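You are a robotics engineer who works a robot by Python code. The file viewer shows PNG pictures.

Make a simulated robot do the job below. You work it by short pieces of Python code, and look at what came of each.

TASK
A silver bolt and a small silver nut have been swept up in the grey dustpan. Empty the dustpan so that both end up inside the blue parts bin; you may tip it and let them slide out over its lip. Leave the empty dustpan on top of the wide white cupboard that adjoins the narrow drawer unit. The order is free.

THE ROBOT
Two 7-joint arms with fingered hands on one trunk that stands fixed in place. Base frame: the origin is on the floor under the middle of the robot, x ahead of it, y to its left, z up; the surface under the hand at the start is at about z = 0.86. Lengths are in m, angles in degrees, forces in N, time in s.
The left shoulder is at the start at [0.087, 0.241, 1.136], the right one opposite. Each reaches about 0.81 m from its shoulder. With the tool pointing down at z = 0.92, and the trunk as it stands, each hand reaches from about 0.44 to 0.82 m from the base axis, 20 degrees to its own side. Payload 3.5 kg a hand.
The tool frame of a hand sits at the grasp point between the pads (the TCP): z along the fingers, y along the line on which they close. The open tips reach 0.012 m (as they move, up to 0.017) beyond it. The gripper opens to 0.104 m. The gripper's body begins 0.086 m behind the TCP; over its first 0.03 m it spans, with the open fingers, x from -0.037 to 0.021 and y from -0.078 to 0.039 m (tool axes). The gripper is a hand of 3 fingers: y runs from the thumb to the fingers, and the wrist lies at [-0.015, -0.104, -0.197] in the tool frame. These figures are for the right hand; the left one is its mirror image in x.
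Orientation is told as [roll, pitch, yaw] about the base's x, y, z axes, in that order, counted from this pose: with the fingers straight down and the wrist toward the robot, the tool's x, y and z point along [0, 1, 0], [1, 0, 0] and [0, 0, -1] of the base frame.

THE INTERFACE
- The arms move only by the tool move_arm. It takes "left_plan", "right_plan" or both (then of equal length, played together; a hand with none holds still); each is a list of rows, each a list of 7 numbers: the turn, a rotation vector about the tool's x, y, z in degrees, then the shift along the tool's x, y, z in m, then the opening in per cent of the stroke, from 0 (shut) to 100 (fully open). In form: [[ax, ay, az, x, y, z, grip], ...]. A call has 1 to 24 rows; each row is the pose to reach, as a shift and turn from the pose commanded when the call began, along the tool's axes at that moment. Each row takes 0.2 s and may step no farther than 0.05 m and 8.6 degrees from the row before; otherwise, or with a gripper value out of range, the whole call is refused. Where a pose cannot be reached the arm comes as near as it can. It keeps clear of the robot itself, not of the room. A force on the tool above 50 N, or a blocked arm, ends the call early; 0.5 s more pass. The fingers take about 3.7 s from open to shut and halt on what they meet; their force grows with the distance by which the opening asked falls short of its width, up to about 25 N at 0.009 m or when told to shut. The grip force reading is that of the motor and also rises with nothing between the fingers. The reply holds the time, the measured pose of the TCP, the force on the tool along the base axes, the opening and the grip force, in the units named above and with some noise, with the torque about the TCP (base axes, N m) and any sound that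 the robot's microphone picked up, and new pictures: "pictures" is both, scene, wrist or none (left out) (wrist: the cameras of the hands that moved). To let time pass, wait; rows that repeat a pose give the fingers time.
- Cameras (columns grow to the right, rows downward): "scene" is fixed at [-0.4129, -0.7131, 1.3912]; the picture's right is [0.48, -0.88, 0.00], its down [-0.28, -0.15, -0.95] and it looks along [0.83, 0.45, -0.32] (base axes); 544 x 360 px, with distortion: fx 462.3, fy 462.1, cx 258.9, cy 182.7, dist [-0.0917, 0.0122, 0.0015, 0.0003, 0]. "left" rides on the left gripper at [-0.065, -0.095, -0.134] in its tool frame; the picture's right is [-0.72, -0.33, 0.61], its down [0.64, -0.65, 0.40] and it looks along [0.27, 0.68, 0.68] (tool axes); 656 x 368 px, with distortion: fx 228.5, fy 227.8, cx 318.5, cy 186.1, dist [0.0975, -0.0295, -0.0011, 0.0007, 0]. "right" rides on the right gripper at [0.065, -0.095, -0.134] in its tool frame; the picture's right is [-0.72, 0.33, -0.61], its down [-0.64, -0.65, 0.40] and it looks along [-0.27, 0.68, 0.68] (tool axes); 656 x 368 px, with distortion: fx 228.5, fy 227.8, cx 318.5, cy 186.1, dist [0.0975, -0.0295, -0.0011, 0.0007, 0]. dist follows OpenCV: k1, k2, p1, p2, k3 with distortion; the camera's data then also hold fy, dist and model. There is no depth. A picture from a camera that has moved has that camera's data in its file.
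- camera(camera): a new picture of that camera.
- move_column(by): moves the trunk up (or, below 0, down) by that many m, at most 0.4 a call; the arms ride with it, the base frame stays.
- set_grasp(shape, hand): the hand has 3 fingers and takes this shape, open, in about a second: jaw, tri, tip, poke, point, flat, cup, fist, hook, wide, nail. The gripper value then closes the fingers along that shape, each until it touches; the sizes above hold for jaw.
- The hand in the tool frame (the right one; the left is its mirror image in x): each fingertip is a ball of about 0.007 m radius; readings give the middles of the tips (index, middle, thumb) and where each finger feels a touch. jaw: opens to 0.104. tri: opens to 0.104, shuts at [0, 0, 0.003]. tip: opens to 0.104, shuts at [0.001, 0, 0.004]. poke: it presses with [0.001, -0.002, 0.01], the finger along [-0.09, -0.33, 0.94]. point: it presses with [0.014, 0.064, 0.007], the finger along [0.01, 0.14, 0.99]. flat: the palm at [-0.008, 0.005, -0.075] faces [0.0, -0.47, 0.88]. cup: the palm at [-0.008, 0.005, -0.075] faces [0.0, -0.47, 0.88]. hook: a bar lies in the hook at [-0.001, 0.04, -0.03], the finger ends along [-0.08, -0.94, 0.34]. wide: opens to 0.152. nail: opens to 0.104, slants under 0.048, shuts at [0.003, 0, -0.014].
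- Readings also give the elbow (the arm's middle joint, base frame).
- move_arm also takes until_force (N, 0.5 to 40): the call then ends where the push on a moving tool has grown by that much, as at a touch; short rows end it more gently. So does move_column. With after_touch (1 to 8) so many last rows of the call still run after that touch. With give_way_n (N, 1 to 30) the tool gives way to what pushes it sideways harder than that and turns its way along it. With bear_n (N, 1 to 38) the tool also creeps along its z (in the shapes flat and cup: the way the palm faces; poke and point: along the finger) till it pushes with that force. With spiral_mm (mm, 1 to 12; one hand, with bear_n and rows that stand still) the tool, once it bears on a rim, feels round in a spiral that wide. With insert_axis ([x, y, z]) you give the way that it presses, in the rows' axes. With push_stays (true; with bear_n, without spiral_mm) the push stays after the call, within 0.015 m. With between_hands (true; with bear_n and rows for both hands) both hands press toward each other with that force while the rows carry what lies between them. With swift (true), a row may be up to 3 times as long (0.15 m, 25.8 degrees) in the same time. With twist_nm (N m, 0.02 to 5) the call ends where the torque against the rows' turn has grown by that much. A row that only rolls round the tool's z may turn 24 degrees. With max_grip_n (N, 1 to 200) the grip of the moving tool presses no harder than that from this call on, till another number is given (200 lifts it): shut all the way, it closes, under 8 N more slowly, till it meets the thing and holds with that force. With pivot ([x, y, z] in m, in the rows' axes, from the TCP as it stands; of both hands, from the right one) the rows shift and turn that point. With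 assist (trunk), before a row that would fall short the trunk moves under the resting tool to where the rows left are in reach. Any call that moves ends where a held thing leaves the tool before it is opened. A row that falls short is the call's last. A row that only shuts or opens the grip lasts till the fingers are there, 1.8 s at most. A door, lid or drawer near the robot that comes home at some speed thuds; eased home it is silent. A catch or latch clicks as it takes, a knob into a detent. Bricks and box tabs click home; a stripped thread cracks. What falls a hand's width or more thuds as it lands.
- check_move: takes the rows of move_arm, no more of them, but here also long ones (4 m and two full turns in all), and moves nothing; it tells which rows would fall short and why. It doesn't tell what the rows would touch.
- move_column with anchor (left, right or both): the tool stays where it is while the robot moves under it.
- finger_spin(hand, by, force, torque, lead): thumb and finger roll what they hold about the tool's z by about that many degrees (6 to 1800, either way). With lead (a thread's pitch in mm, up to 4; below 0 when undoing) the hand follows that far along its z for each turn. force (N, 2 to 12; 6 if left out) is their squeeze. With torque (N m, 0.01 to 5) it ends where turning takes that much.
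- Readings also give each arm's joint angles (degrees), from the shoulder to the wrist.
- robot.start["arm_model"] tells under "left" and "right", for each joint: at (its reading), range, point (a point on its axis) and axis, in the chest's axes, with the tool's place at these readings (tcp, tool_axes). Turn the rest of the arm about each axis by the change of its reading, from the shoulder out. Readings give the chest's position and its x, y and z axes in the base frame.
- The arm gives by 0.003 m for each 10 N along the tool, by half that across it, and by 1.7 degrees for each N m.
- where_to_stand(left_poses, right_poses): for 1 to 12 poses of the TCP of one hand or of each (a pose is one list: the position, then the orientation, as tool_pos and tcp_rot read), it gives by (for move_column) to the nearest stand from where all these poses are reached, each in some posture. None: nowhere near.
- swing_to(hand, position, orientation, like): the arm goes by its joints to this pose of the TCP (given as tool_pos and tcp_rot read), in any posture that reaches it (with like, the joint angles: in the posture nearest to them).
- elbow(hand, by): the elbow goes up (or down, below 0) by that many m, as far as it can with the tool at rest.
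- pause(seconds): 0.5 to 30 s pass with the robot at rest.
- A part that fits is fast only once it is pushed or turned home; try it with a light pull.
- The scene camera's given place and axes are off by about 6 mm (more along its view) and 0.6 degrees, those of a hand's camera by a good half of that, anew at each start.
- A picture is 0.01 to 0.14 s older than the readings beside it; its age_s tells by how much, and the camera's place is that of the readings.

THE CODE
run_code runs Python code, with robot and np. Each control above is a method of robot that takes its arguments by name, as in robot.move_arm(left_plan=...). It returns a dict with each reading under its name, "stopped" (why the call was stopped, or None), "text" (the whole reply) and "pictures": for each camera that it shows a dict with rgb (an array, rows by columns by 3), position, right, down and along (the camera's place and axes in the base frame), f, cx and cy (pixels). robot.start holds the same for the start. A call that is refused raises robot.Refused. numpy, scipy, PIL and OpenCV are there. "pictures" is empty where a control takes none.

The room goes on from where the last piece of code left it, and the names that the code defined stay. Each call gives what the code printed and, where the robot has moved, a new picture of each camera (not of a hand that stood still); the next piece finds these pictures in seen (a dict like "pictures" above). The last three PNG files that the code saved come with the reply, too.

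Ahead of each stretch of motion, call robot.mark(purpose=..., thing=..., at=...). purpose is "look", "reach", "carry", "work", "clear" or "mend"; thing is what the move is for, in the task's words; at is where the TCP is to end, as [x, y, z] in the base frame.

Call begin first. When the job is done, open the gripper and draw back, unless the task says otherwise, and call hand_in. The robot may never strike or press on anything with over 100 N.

Request:
begin()

```text
The code runs in /workdir/runs/start0.
time: 0.0
left_tool_pos: [0.5, 0.009, 1.2867]
left_tcp_rot: [0.0, 0.1, 0.1]
left_force: [0.1, 0.2, -0.7]
left_torque: [-0.01, 0.02, -0.04]
left_gripper_width: 0.1037
left_grip_force: 0.0
left_shape: jaw
left_fingertips: [[-0.0055, 0.058, 0.0035], [0.011, 0.0589, 0.0046], [-0.0005, -0.0584, 0.002]]
left_joint angles: [131.7, 3.0, -59.6, 68.4, 71.8, -115.2, 59.7]
left_elbow: [0.3392, 0.2324, 1.3028]
right_tool_pos: [0.3618, -0.4202, 1.1857]
right_tcp_rot: [0.0, -0.1, 0.0]
right_force: [-0.6, 0.7, -0.4]
right_torque: [0.0, -0.01, -0.02]
right_gripper_width: 0.1036
right_grip_force: 0.0
right_shape: jaw
right_fingertips: [[0.006, 0.0579, 0.0034], [-0.0113, 0.0592, 0.0038], [0.0001, -0.0587, 0.0013]]
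right_joint angles: [49.9, 126.6, -9.6, 115.9, 121.8, -69.6, 16.1]
right_elbow: [-0.0041, -0.4844, 1.2911]
trunk travel left (down, up): [-0.234, 0.52]
chest position: [0.0678, -0.0, 1.1397]
chest axes: [[0.9825, 0.0, -0.1863], [0.0, 1.0, 0.0], [0.1863, 0.0, 0.9825]]
at 0 s; pictures: scene, right, left
```

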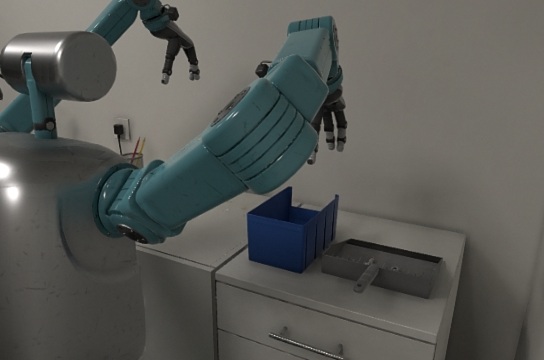

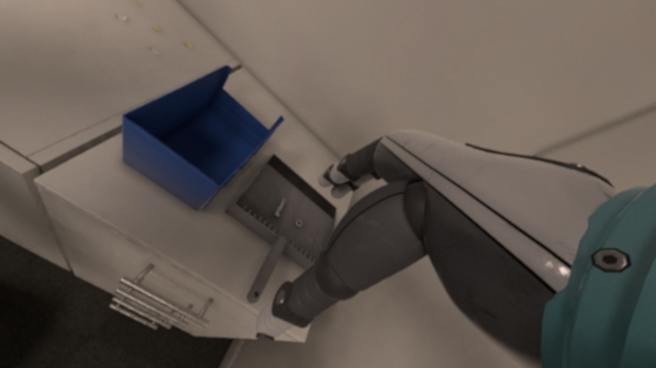

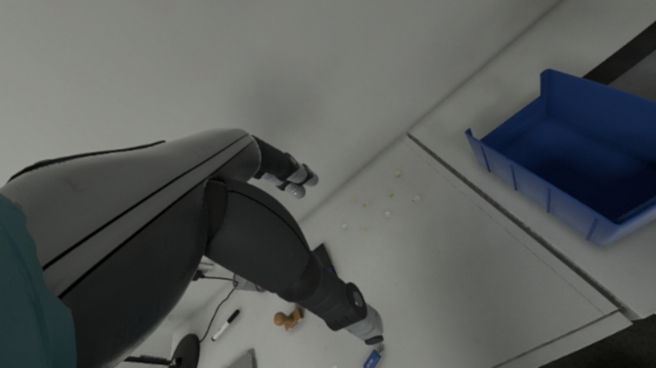

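```python
import numpy as np, cv2
from PIL import Image
print(robot.start.keys())
for k,v in robot.start['pictures'].items():
    print(k,{a:(b if a!='rgb' else b.shape) for a,b in v.items()})
    im=Image.fromarray(v['rgb']); im=im.resize((im.width*3,im.height*3),Image.LANCZOS); im.save(k+'0.png')
print(robot.start['arm_model'])
print(robot.start['text'])
```

```text
dict_keys(['stopped', 'text', 'time', 'left_tool_pos', 'left_tcp_rot', 'left_force', 'left_torque', 'left_gripper_width', 'left_grip_force', 'left_shape', 'left_fingertips', 'left_joint angles', 'left_elbow', 'right_tool_pos', 'right_tcp_rot', 'right_force', 'right_torque', 'right_gripper_width', 'right_grip_force', 'right_shape', 'right_fingertips', 'right_joint angles', 'right_elbow', 'trunk travel left (down, up)', 'chest position', 'chest axes', 'pictures', 'arm_model'])
scene {'position': array([-0.4129, -0.7131,  1.3912]), 'right': array([ 0.476 , -0.8794,  0.    ]), 'down': array([-0.2786, -0.1508, -0.9485]), 'along': array([ 0.8342,  0.4515, -0.3168]), 'f': 462.3, 'cx': 258.9, 'cy': 182.7, 'fy': 462.1, 'dist': array([-0.0917,  0.0122,  0.0015,  0.0003,  0.    ]), 'model': 'radial', 'age_s': 0.042, 'rgb': (360, 544, 3)}
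right {'position': array([ 0.2684, -0.3543,  1.3195]), 'right': array([ 0.3278, -0.7192,  0.6126]), 'down': array([-0.6522, -0.6414, -0.404 ]), 'along': array([ 0.6835, -0.2671, -0.6793]), 'f': 228.5, 'cx': 318.5, 'cy': 186.1, 'fy': 227.8, 'dist': array([ 0.0975, -0.0295, -0.0011,  0.0007,  0.    ]), 'model': 'radial', 'age_s': 0.021, 'rgb': (368, 656, 3)}
left {'position': array([ 0.4048, -0.0549,  1.42  ]), 'right': array([-0.3251, -0.7187, -0.6145]), 'down': array([-0.6531,  0.6406, -0.4037]), 'along': array([ 0.6839,  0.2702, -0.6777]), 'f': 228.5, 'cx': 318.5, 'cy': 186.1, 'fy': 227.8, 'dist': array([ 0.0975, -0.0295, -0.0011,  0.0007,  0.    ]), 'model': 'radial', 'age_s': 0.042, 'rgb': (368, 656, 3)}
{'left': {'at': [131.68, 3.0, -59.58, 68.35, 71.83, -115.17, 59.66], 'range': [[-66.0, 170.0], [-23.0, 147.0], [-147.0, 147.0], [2.0, 144.0], [-164.0, 164.0], [-115.0, 115.0], [-172.0, 172.0]], 'point': [[0.02, 0.1735, 0.0], [0.02, 0.2405, 0.0], [0.0875, 0.2452, 0.0601], [0.2363, 0.2316, 0.212], [0.2588, 0.1725, 0.281], [0.2576, 0.0246, 0.3992], [0.2983, 0.0247, 0.3622]], 'axis': [[0.0, -1.0, 0.0], [-0.6649, 0.0, 0.7469], [-0.7459, -0.0523, -0.664], [0.5932, -0.5056, -0.6265], [0.0064, 0.7811, -0.6244], [-0.5799, -0.5058, -0.6387], [-0.7401, -0.0008, 0.6725]], 'slides': [False, False, False, False, False, False, False], 'tcp': [0.397, 0.0097, 0.2249], 'tool_axes': [[-0.0011, 1.0, -0.0001], [0.9825, 0.0011, 0.1863], [0.1863, 0.0001, -0.9825]]}, 'right': {'at': [49.88, 126.61, -9.65, 115.9, 121.83, -69.65, 16.12], 'range': [[-66.0, 170.0], [-23.0, 147.0], [-147.0, 147.0], [2.0, 144.0], [-164.0, 164.0], [-115.0, 115.0], [-172.0, 172.0]], 'point': [[0.02, -0.1735, 0.0], [0.02, -0.2405, 0.0], [-0.0213, -0.3132, 0.0348], [-0.0963, -0.4855, 0.1351], [-0.022, -0.4843, 0.1919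], [0.1415, -0.4349, 0.2737], [0.1821, -0.4349, 0.2367]], 'axis': [[0.0, -1.0, 0.0], [-0.6445, 0.0, -0.7646], [-0.456, -0.8027, 0.3844], [-0.4971, 0.588, 0.6381], [0.8632, 0.2607, 0.4323], [0.1875, -0.9607, 0.2049], [0.7397, 0.0008, -0.673]], 'slides': [False, False, False, False, False, False, False], 'tcp': [0.2807, -0.4196, 0.0993], 'tool_axes': [[-0.0007, 1.0, 0.0005], [0.9826, 0.0006, 0.1857], [0.1857, 0.0006, -0.9826]]}}
time: 0.0
left_tool_pos: [0.5, 0.009, 1.2867]
left_tcp_rot: [0.0, 0.1, 0.1]
left_force: [0.1, 0.2, -0.7]
left_torque: [-0.01, 0.02, -0.04]
left_gripper_width: 0.1037
left_grip_force: 0.0
left_shape: jaw
left_fingertips: [[-0.0055, 0.058, 0.0035], [0.011, 0.0589, 0.0046], [-0.0005, -0.0584, 0.002]]
left_joint angles: [131.7, 3.0, -59.6, 68.4, 71.8, -115.2, 59.7]
left_elbow: [0.3392, 0.2324, 1.3028]
right_tool_pos: [0.3618, -0.4202, 1.1857]
right_tcp_rot: [0.0, -0.1, 0.0]
right_force: [-0.6, 0.7, -0.4]
right_torque: [0.0, -0.01, -0.02]
right_gripper_width: 0.1036
right_grip_force: 0.0
right_shape: jaw
right_fingertips: [[0.006, 0.0579, 0.0034], [-0.0113, 0.0592, 0.0038], [0.0001, -0.0587, 0.0013]]
right_joint angles: [49.9, 126.6, -9.6, 115.9, 121.8, -69.6, 16.1]
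right_elbow: [-0.0041, -0.4844, 1.2911]
trunk travel left (down, up): [-0.234, 0.52]
chest position: [0.0678, -0.0, 1.1397]
chest axes: [[0.9825, 0.0, -0.1863], [0.0, 1.0, 0.0], [0.1863, 0.0, 0.9825]]
at 0 s; pictures: scene0.png, right0.png, left0.png
```

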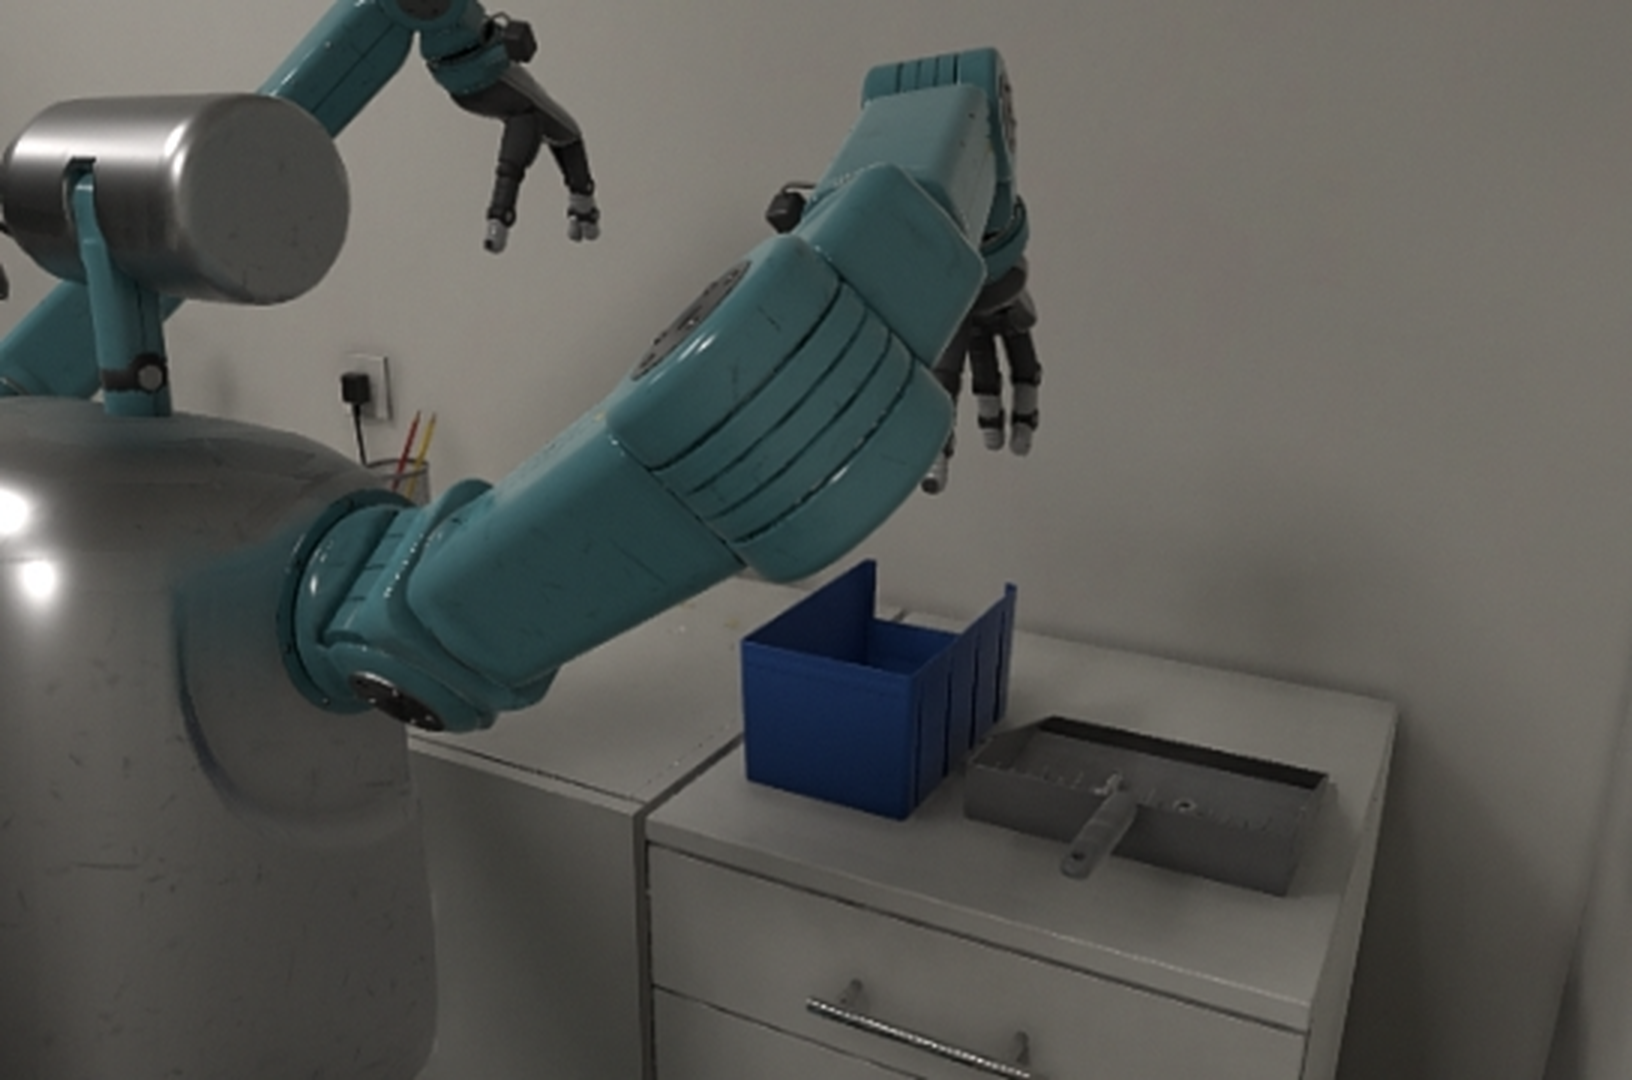

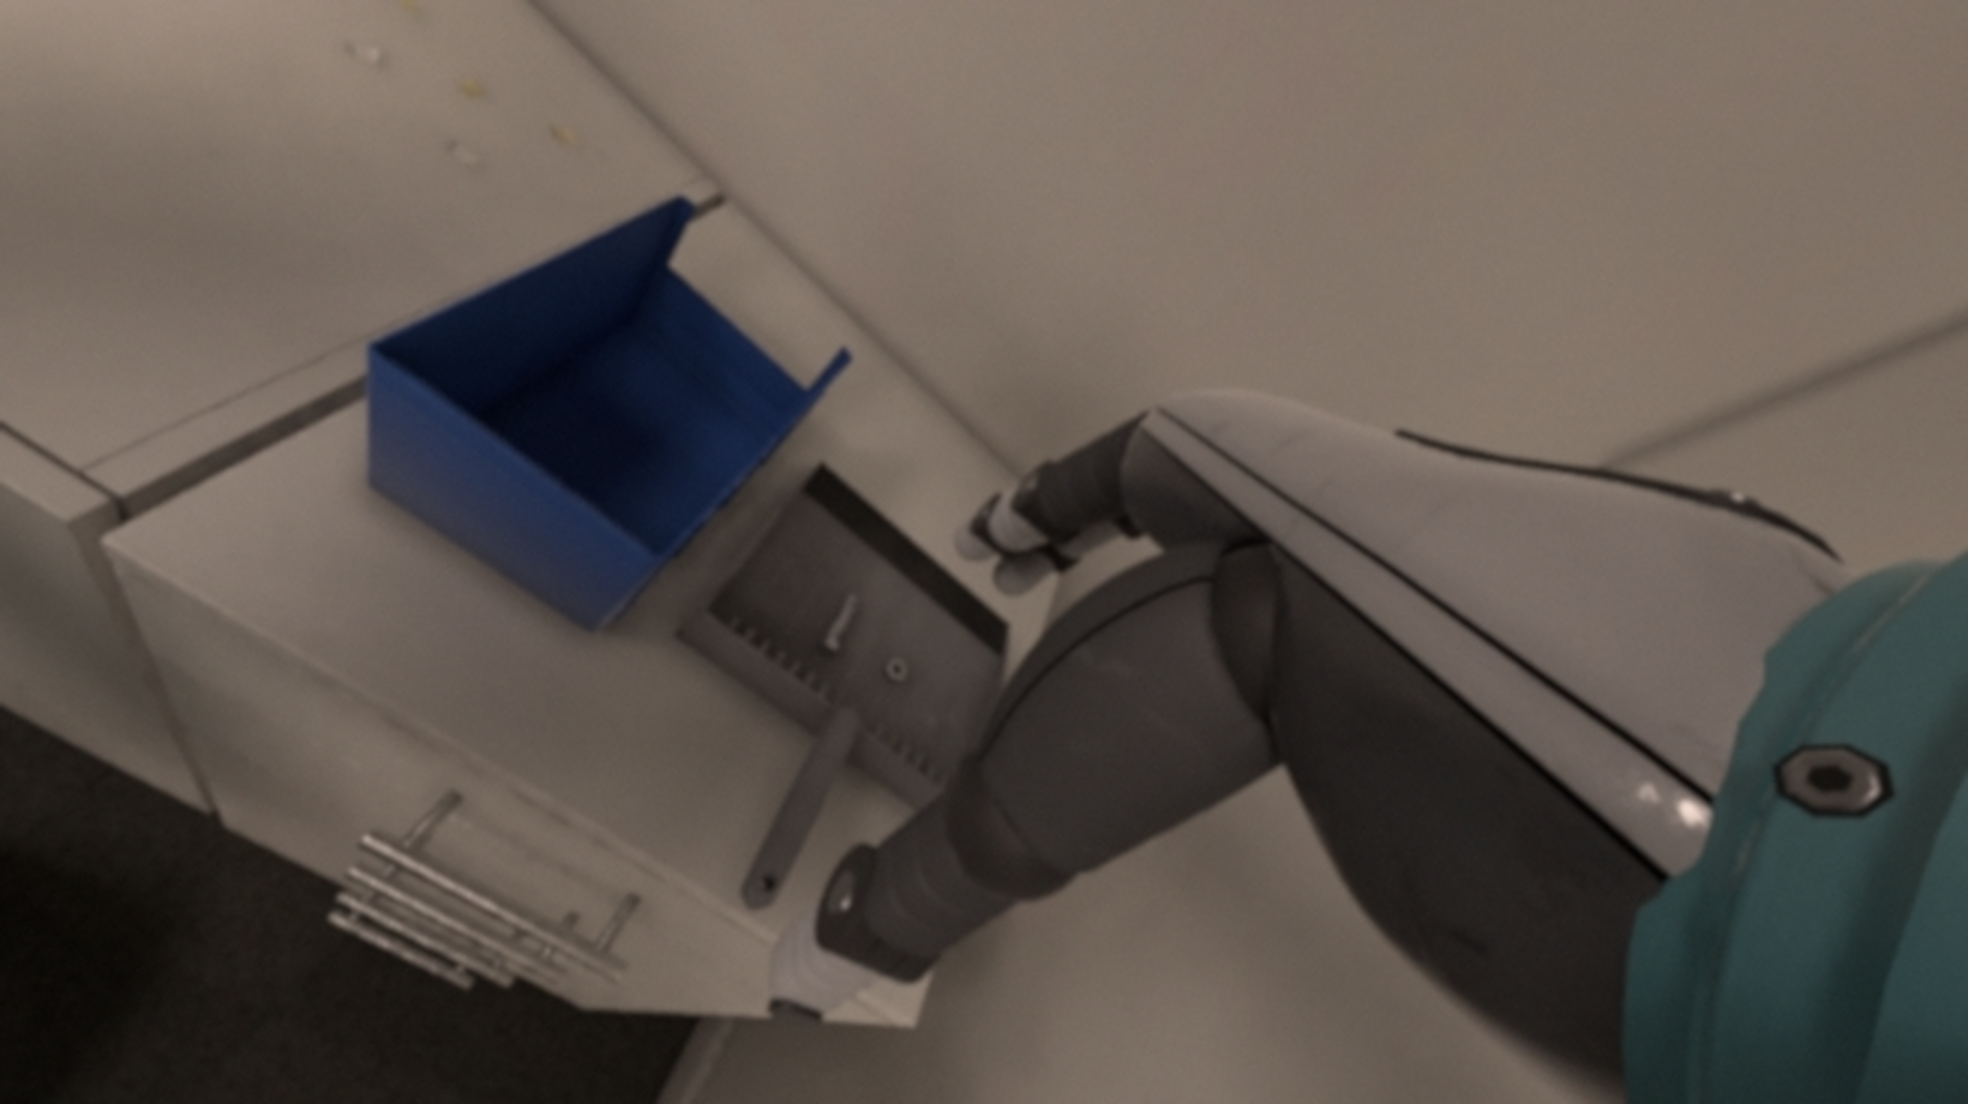

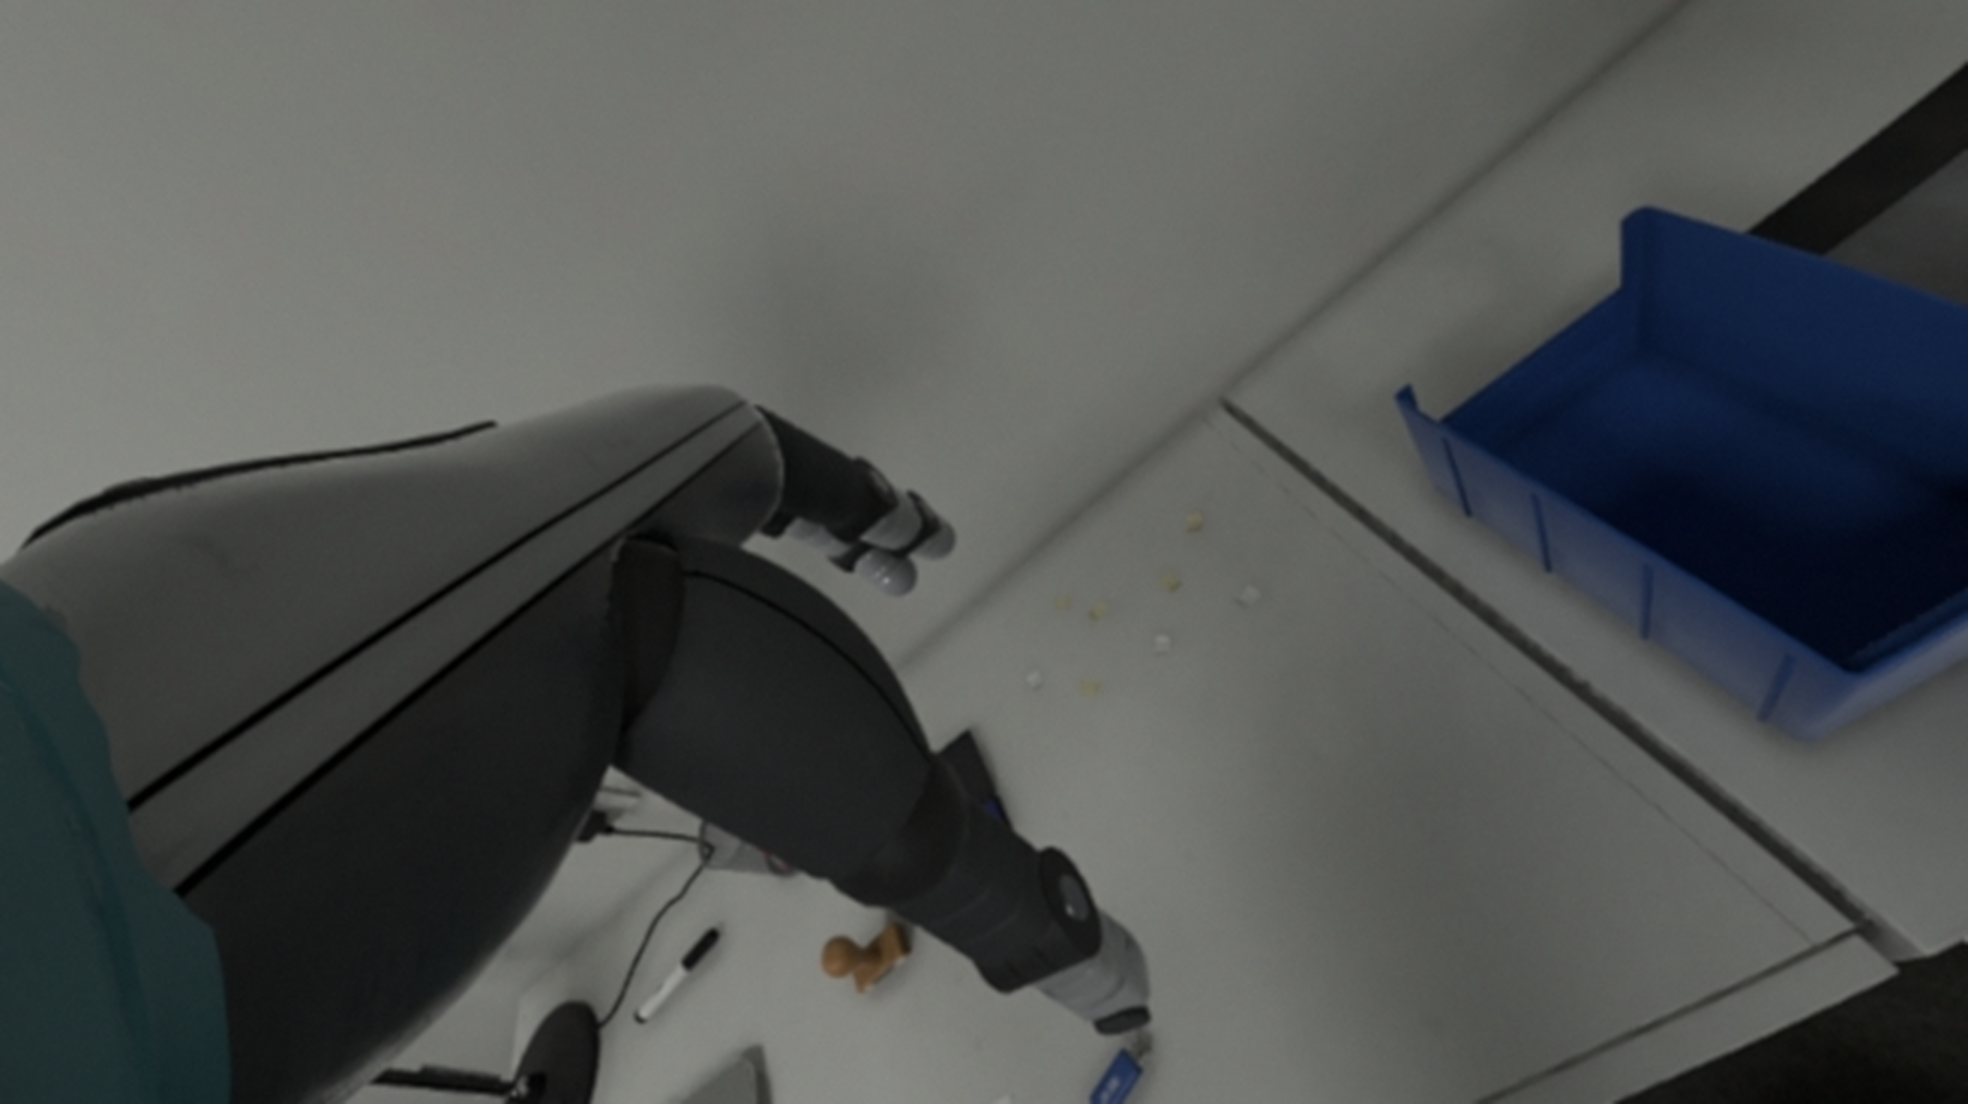

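```python
from scipy.spatial.transform import Rotation as Rot
def K(p): return np.array([[p['f'],0,p['cx']],[0,p['fy'],p['cy']],[0,0,1.]])
def Rc(p): return np.array([p['right'],p['down'],p['along']])
def ray(p,uv):
    n=cv2.undistortPointsIter(np.array([[uv]],float),K(p),np.array(p['dist'],float),None,None,(3,100,1e-9))[0,0]
    d=Rc(p).T@np.array([n[0],n[1],1.]); return np.array(p['position']),d/np.linalg.norm(d)
def proj(p,X):
    X=np.atleast_2d(X).astype(float); c=(X-p['position'])@Rc(p).T
    return cv2.projectPoints(c,np.zeros(3),np.zeros(3),K(p),np.array(p['dist'],float))[0][:,0]
def onz(p,uv,z):
    o,d=ray(p,uv); return o+d*(z-o[2])/d[2]
def tri(*obs):
    A=np.zeros((3,3));b=np.zeros(3);rs=[ray(p,uv) for p,uv in obs]
    for o,d in rs:
        M=np.eye(3)-np.outer(d,d);A+=M;b+=M@o
    X=np.linalg.solve(A,b)
    return X.round(4),[round(float(np.linalg.norm(np.cross(X-o,d))),4) for o,d in rs]
def avgpic(name,n=6):
    ps=[robot.camera(camera=name)['pictures'][name] for i in range(n)]
    p=dict(ps[-1]); p['rgb']=np.mean([q['rgb'].astype(float) for q in ps],0)
    for k in ['position','right','down','along']: p[k]=np.mean([q[k] for q in ps],0)
    return p
def crop(p,box,s,fn,gain=1.0,gamma=1.0,pts=None,grid=10):
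    x0,y0,x1,y1=box
    a=np.clip(p['rgb'][y0:y1,x0:x1].astype(np.float32)/255*gain,0,1)**gamma*255
    a=cv2.resize(a,None,fx=s,fy=s,interpolation=cv2.INTER_CUBIC).clip(0,255).astype(np.uint8).copy()
    if grid:
        for x in range((x0+grid-1)//grid*grid,x1,grid):
            X=int((x-x0+.5)*s); cv2.line(a,(X,0),(X,8),(255,255,0),1); cv2.putText(a,str(x),(X-12,20),0,0.4,(255,255,0),1)
            for y in range((y0+grid-1)//grid*grid,y1,grid): cv2.circle(a,(X,int((y-y0+.5)*s)),1,(255,255,0),-1)
        for y in range((y0+grid-1)//grid*grid,y1,grid):
            Y=int((y-y0+.5)*s); cv2.line(a,(0,Y),(8,Y),(255,255,0),1); cv2.putText(a,str(y),(10,Y+4),0,0.4,(255,255,0),1)
    if pts is not None:
        for u,v in pts: cv2.circle(a,(int((u-x0+.5)*s),int((v-y0+.5)*s)),3,(255,0,0),-1)
    Image.fromarray(a).save(fn)
S0=avgpic('scene');R0=avgpic('right');L0=avgpic('left')
crop(S0,(310,225,460,310),10,'a.png',gain=2)
crop(R0,(215,140,345,310),8,'b.png',gain=1.8)
crop(S0,(205,175,355,290),10,'c.png',gain=1.8)
```

```text
at 0 s; pictures: a.png, b.png, c.png
```

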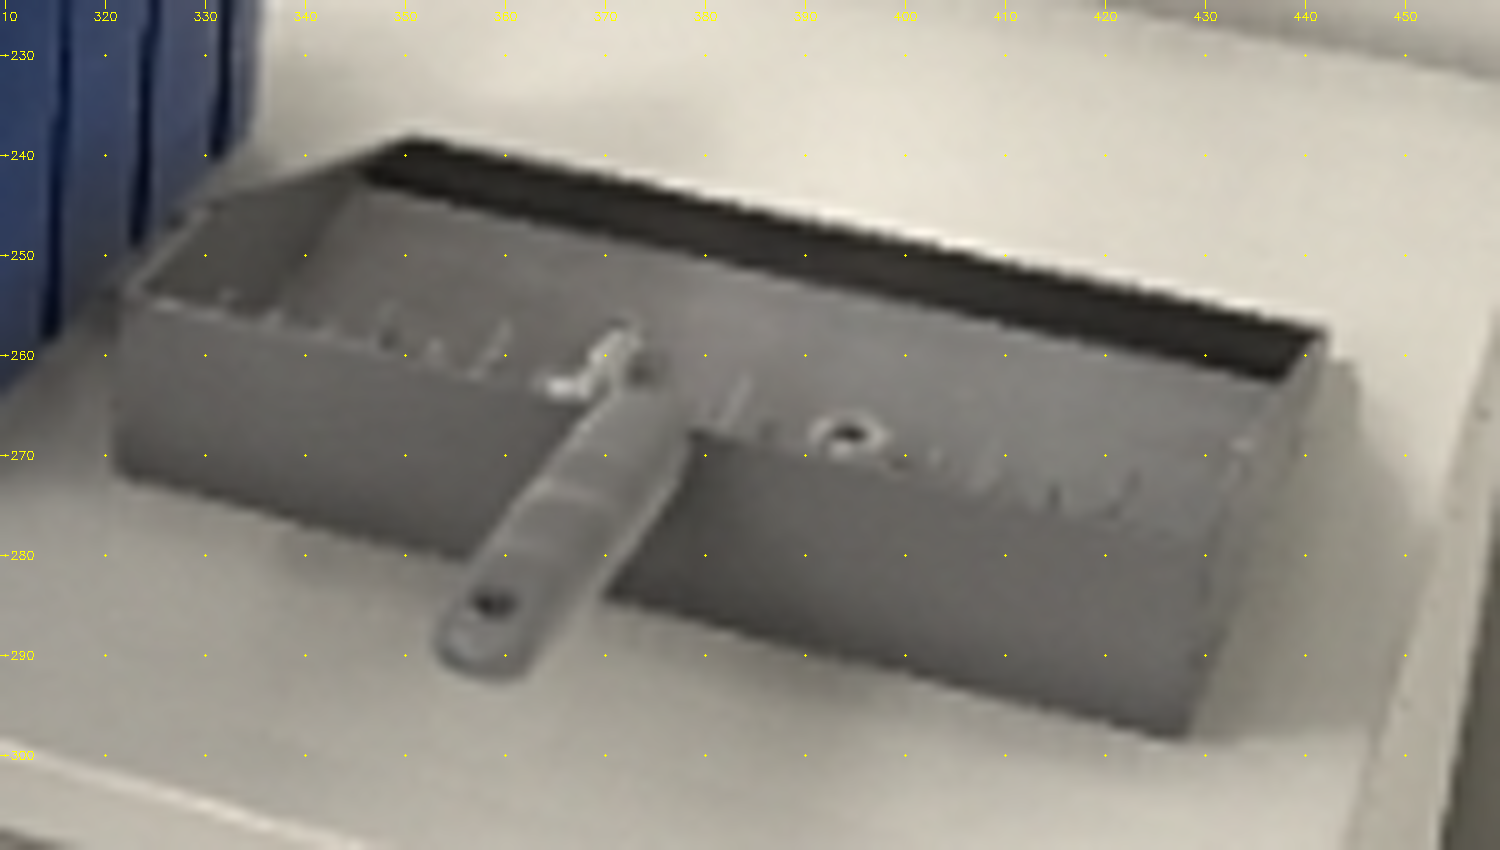

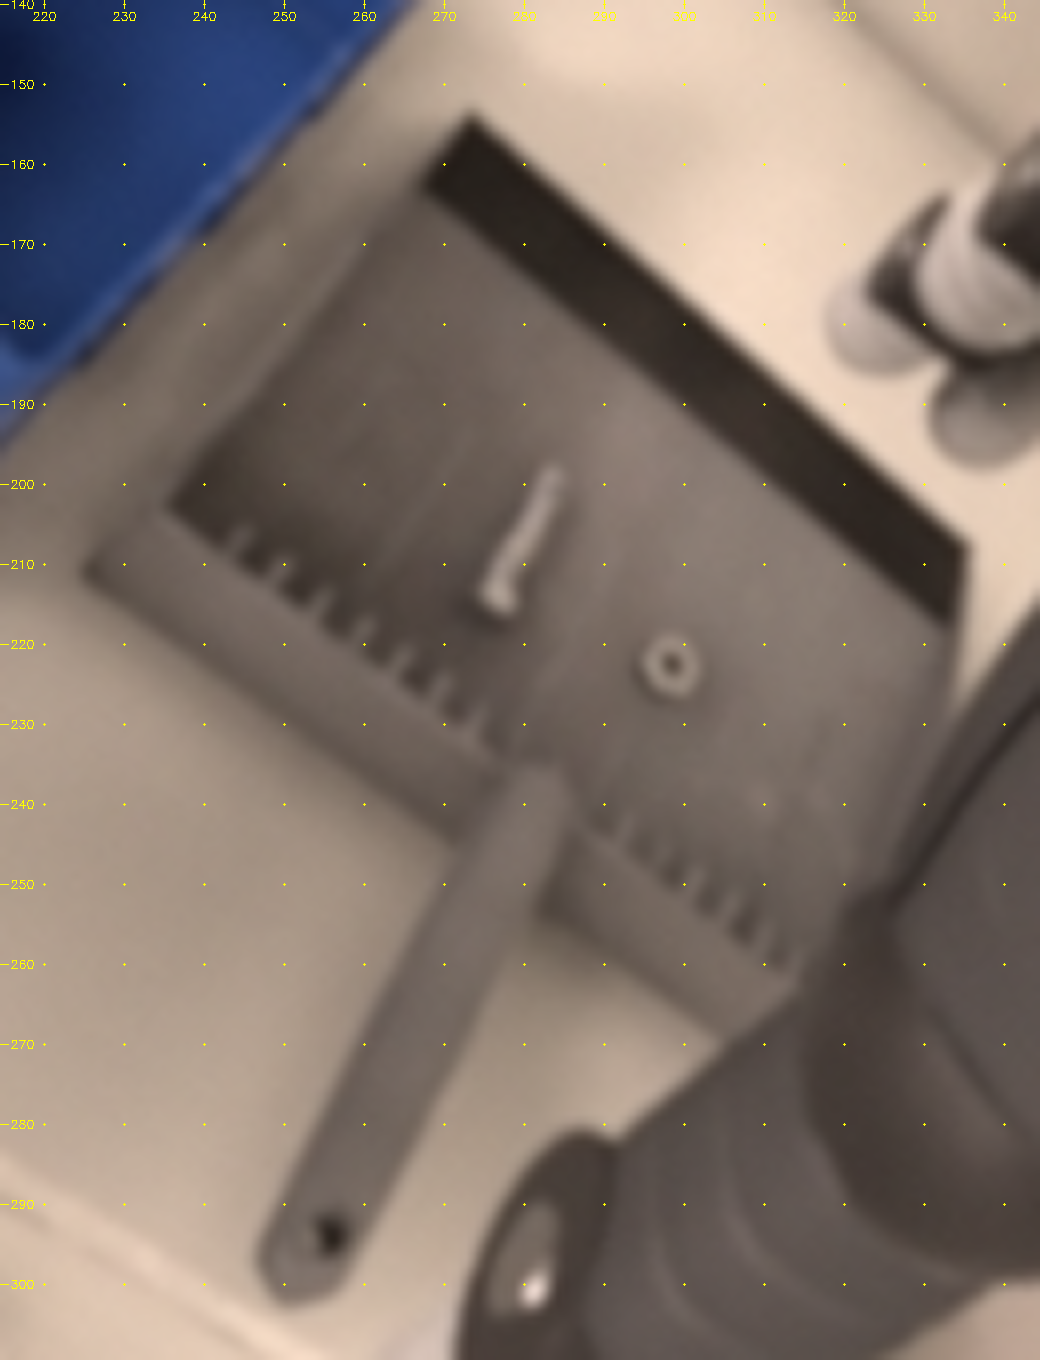

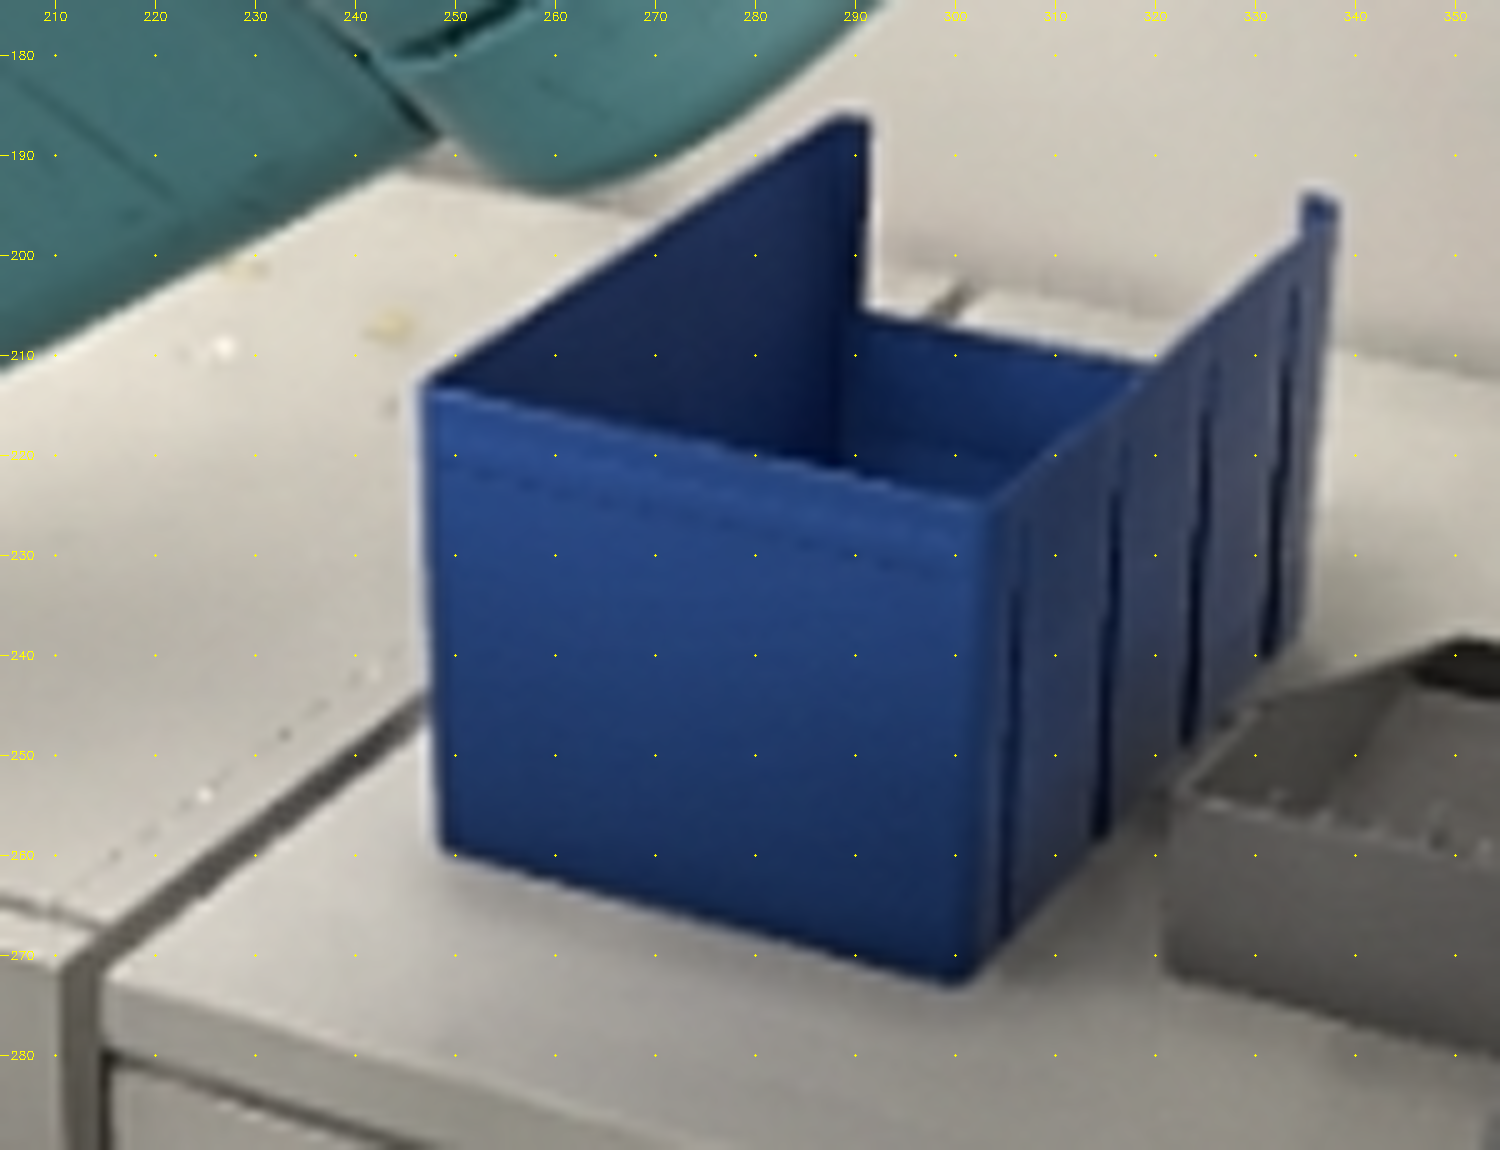

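```python
def t3(u,v): return ((u+.5)/3-.5,(v+.5)/3-.5)
P={}
P['hole']=tri((S0,(358.7,284.8)),(R0,(255.7,293.8)))
P['lipL']=tri((S0,(350.5,238)),(R0,(273.5,153.3)))
P['lipR']=tri((S0,(442.3,257.3)),(R0,(336,207.5)))
P['backLbot']=tri((S0,(321.3,271.8)),(R0,(224.3,211)))
P['backLtop']=tri((S0,(322,254)),(R0,(234.5,203)))
P['nut']=tri((S0,(394.4,267.8)),(R0,(298.4,222.4)))
P['bolthead']=tri((S0,(366,263.3)),(R0,(276.7,214)))
P['bolttip']=tri((S0,(372,258)),(R0,(283.6,198.3)))
P['hroot']=tri((S0,(375,264)),(R0,(282,237)))
P['bin_nearL_top']=tri((S0,(246.7,212.6)),(R0,t3(372,345)),(L0,t3(1850,675)))
P['bin_nearR_top']=tri((S0,(303,225)),(R0,t3(657,560)))
P['bin_nearL_bot']=tri((S0,(248.7,259.7)),(R0,t3(370,485)),(L0,t3(1805,742)))
P['bin_nearR_bot']=tri((S0,(301,273)),(R0,t3(595,632)))
P['bin_farL_top']=tri((S0,(288.5,186)),(R0,t3(682,197)),(L0,t3(1397,397)))
P['bin_farR_top']=tri((S0,(338,194.7)),(R0,t3(851,355)),(L0,t3(1645,207)))
P['unit_nearL']=tri((S0,(215,272)),(R0,t3(105,541)),(L0,t3(1925,955)))
P['unit_nearR']=tri((S0,t3(1311,1005)),(R0,t3(915,1026)))
P['unit_farL']=tri((S0,(302,203)),(R0,t3(724,200)),(L0,t3(1226,400)))
P['crumb']=tri((S0,(243.5,207.2)),(R0,t3(565,133)),(L0,t3(1196,521)))
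for k,v in P.items(): print(k,v)
print('R-L only')
print(tri((R0,t3(372,345)),(L0,t3(1850,675))),tri((R0,t3(682,197)),(L0,t3(1397,397))),tri((R0,t3(851,355)),(L0,t3(1645,207))),tri((R0,t3(105,541)),(L0,t3(1925,955))),tri((R0,t3(724,200)),(L0,t3(1226,400))),tri((R0,t3(565,133)),(L0,t3(1196,521))),sep='\n')
```

```text
hole (array([ 0.3872, -0.5042,  0.9075]), [0.002, 0.002])
lipL (array([ 0.7349, -0.3792,  0.837 ]), [0.0031, 0.0031])
lipR (array([ 0.7325, -0.6285,  0.8393]), [0.0003, 0.0003])
backLbot (array([ 0.5053, -0.3795,  0.8451]), [0.0042, 0.0042])
backLtop (array([ 0.5068, -0.3804,  0.8921]), [0.0022, 0.0022])
nut (array([ 0.5917, -0.5345,  0.8535]), [0.0015, 0.0015])
bolthead (array([ 0.5652, -0.472 ,  0.8628]), [0.0014, 0.0014])
bolttip (array([ 0.6259, -0.4702,  0.8478]), [0.0023, 0.0023])
hroot (array([ 0.5106, -0.5033,  0.8935]), [0.0041, 0.0041])
bin_nearL_top (array([ 0.4625, -0.2003,  0.9816]), [0.0064, 0.0069, 0.002])
bin_nearR_top (array([ 0.4708, -0.3427,  0.9716]), [0.0043, 0.0043])
bin_nearL_bot (array([ 0.4637, -0.2041,  0.8564]), [0.0058, 0.0062, 0.0025])
bin_nearR_bot (array([ 0.4736, -0.341 ,  0.8479]), [0.0039, 0.0039])
bin_farL_top (array([ 0.6951, -0.2   ,  0.9776]), [0.0069, 0.0084, 0.002])
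bin_farR_top (array([ 0.6951, -0.3462,  0.9783]), [0.0062, 0.009, 0.0041])
unit_nearL (array([ 0.3758, -0.1638,  0.8543]), [0.0055, 0.0046, 0.0024])
unit_nearR (array([ 0.3809, -0.666 ,  0.8474]), [0.0001, 0.0001])
unit_farL (array([ 0.895 , -0.1587,  0.8516]), [0.0066, 0.0086, 0.0023])
crumb (array([ 0.7768, -0.0498,  0.8673]), [0.0336, 0.0155, 0.0183])
R-L only
(array([ 0.4591, -0.1976,  0.9915]), [0.0004, 0.0004])
(array([ 0.6849, -0.1968,  0.9893]), [0.0017, 0.0017])
(array([ 0.6825, -0.3389,  0.9936]), [0.0013, 0.0013])
(array([ 0.3743, -0.1619,  0.8622]), [0.0004, 0.0004])
(array([ 0.8781, -0.1568,  0.8677]), [0.0017, 0.0017])
(array([ 0.7873, -0.0625,  0.8716]), [0.0016, 0.0016])
at 0 s; pictures: none, as the robot has not moved
```

```python
from scipy.optimize import least_squares
OBS={
'hole':[('S0',(358.7,284.8)),('R0',(255.7,293.8))],
'lipL':[('S0',(350.5,238)),('R0',(273.5,153.3))],
'lipR':[('S0',(442.3,257.3)),('R0',(336,207.5))],
'backLbot':[('S0',(321.3,271.8)),('R0',(224.3,211))],
'backLtop':[('S0',(322,254)),('R0',(234.5,203))],
'nut':[('S0',(394.4,267.8)),('R0',(298.4,222.4))],
'bolthead':[('S0',(366,263.3)),('R0',(276.7,214))],
'bolttip':[('S0',(372,258)),('R0',(283.6,198.3))],
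'bin_nearL_top':[('S0',(246.7,212.6)),('R0',t3(372,345)),('L0',t3(1850,675))],
'bin_nearR_top':[('S0',(303,225)),('R0',t3(657,560))],
'bin_nearL_bot':[('S0',(248.7,259.7)),('R0',t3(370,485)),('L0',t3(1805,742))],
'bin_nearR_bot':[('S0',(301,273)),('R0',t3(595,632))],
'bin_farL_top':[('S0',(288.5,186)),('R0',t3(682,197)),('L0',t3(1397,397))],
'bin_farR_top':[('S0',(338,194.7)),('R0',t3(851,355)),('L0',t3(1645,207))],
'unit_nearL':[('S0',(215,272)),('R0',t3(105,541)),('L0',t3(1925,955))],
'unit_nearR':[('S0',t3(1311,1005)),('R0',t3(915,1026))],
'unit_farL':[('S0',(302,203)),('R0',t3(724,200)),('L0',t3(1226,400))],
'crumb':[('R0',t3(565,133)),('L0',t3(1196,521))],
'crumb2':[('R0',t3(471,88)),('L0',t3(1172,582)),('S0',(243.5,207.2))],
'crumb3':[('R0',t3(368,52)),('L0',t3(1162,642)),('S0',(227,209))],
}
PICS={'S0':S0,'R0':R0,'L0':L0}
def adj(p,e):
    q=dict(p); R=Rc(p)
    q['position']=np.array(p['position'])+R.T@e[3:]
    R2=Rot.from_rotvec(e[:3]).as_matrix().T@R
    q['right'],q['down'],q['along']=R2
    return q
def BA(OBS,PICS,flat,zprior=(0.86,0.006)):
    names=list(OBS); ci={'S':0,'R':1,'L':2}
    X0=np.array([tri(*[(PICS[c],uv) for c,uv in OBS[n]])[0] for n in names])
    def f(x):
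        E=x[:18].reshape(3,6); z=x[18]; X=x[19:].reshape(-1,3)
        pp={k:adj(p,E[ci[k[0]]]) for k,p in PICS.items()}
        r=[]
        for n,Xi in zip(names,X):
            for c,uv in OBS[n]: r+=list((proj(pp[c],Xi)[0]-uv)/0.6)
            if n in flat: r.append((Xi[2]-z-flat[n])/0.0015)
        for i,(sa,sp) in enumerate([(0.45,0.005),(0.25,0.0025),(0.25,0.0025)]):
            r+=list(E[i,:3]/np.radians(sa))+list(E[i,3:]/sp)
        r.append((z-zprior[0])/zprior[1])
        return np.array(r)
    s=least_squares(f,np.r_[np.zeros(18),0.86,X0.ravel()],loss='soft_l1',f_scale=2,x_scale=0.01)
    E=s.x[:18].reshape(3,6)
    print('cost',s.cost,'z',s.x[18]);print(np.c_[np.degrees(E[:,:3]),E[:,3:]*1000].round(2))
    return E,s.x[18],dict(zip(names,s.x[19:].reshape(-1,3)))
flat={'lipL':0.001,'lipR':0.001,'backLbot':0,'bin_nearL_bot':0,'bin_nearR_bot':0,'unit_nearL':0,'unit_nearR':0,'unit_farL':0}
E,zt,X=BA(OBS,PICS,flat)
for k,v in X.items(): print(k,v.round(4))
S=adj(S0,E[0]);R=adj(R0,E[1]);L=adj(L0,E[2])
def ortho(p,z,xr,yr,res,fn,gain=1.5):
    xs=np.arange(xr[1],xr[0],-res); ys=np.arange(yr[1],yr[0],-res)
    XX,YY=np.meshgrid(xs,ys,indexing='ij'); Pn=np.c_[XX.ravel(),YY.ravel(),np.full(XX.size,z)]
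    c=(Pn-p['position'])@Rc(p).T
    n=c[:,:2]/c[:,2:]; r2=(n**2).sum(1,keepdims=True); k1,k2,p1,p2,_=p['dist']
    nd=n*(1+k1*r2+k2*r2**2)+np.c_[2*p1*n[:,0]*n[:,1]+p2*(r2[:,0]+2*n[:,0]**2),p1*(r2[:,0]+2*n[:,1]**2)+2*p2*n[:,0]*n[:,1]]
    uv=nd*[p['f'],p['fy']]+[p['cx'],p['cy']]; uv[(c[:,2]<=0)|(r2[:,0]>3.2)]=-10
    uv=uv.reshape(len(xs),len(ys),2).astype(np.float32)
    a=cv2.remap(np.clip(p['rgb'].astype(np.float32)*gain,0,255),uv[...,0],uv[...,1],cv2.INTER_CUBIC).clip(0,255).astype(np.uint8)
    for x in np.arange(np.ceil(xr[0]*20)/20,xr[1],0.05):
        r=int((xr[1]-x)/res); cv2.putText(a,'%.2f'%x,(0,r+4),0,0.45,(255,255,0),1)
        for y in np.arange(np.ceil(yr[0]*20)/20,yr[1],0.05):
            cc=int((yr[1]-y)/res); cv2.circle(a,(cc,r),2,(255,255,0),-1); cv2.putText(a,'%.2f'%y,(cc-20,12),0,0.4,(255,255,0),1)
    Image.fromarray(a).save(fn)
ortho(R,zt,(0.3,0.95),(-0.72,0.15),0.0007,'a.png')
ortho(L,zt,(0.3,0.95),(-0.45,0.7),0.0008,'b.png')
```

```text
cost 9.006601999092576 z 0.8610429295051931
[[ 0.25 -0.48 -0.36 -0.75 -3.31 -0.14]
 [-0.18  0.02  0.23  1.11  0.94 -0.98]
 [-0.09 -0.11 -0.07  0.29  0.79  2.26]]
hole [ 0.3806 -0.4992  0.9204]
lipL [ 0.707  -0.3782  0.8618]
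lipR [ 0.7082 -0.6187  0.8617]
backLbot [ 0.4941 -0.3772  0.8611]
backLtop [ 0.495  -0.3786  0.9081]
nut [ 0.5759 -0.5282  0.8721]
bolthead [ 0.5504 -0.4675  0.8809]
bolttip [ 0.6075 -0.4658  0.8678]
bin_nearL_top [ 0.461  -0.1968  0.9873]
bin_nearR_top [ 0.4596 -0.3414  0.9856]
bin_nearL_bot [ 0.4623 -0.201   0.8621]
bin_nearR_bot [ 0.4649 -0.3394  0.8616]
bin_farL_top [ 0.6893 -0.1966  0.985 ]
bin_farR_top [ 0.6888 -0.3412  0.9865]
unit_nearL [ 0.3754 -0.1609  0.8596]
unit_nearR [ 0.3749 -0.6582  0.861 ]
unit_farL [ 0.8853 -0.156   0.8614]
crumb [ 0.7928 -0.0609  0.866 ]
crumb2 [ 0.7587 -0.01    0.8638]
crumb3 [0.7161 0.0285 0.8642]
at 0 s; pictures: a.png, b.png
```

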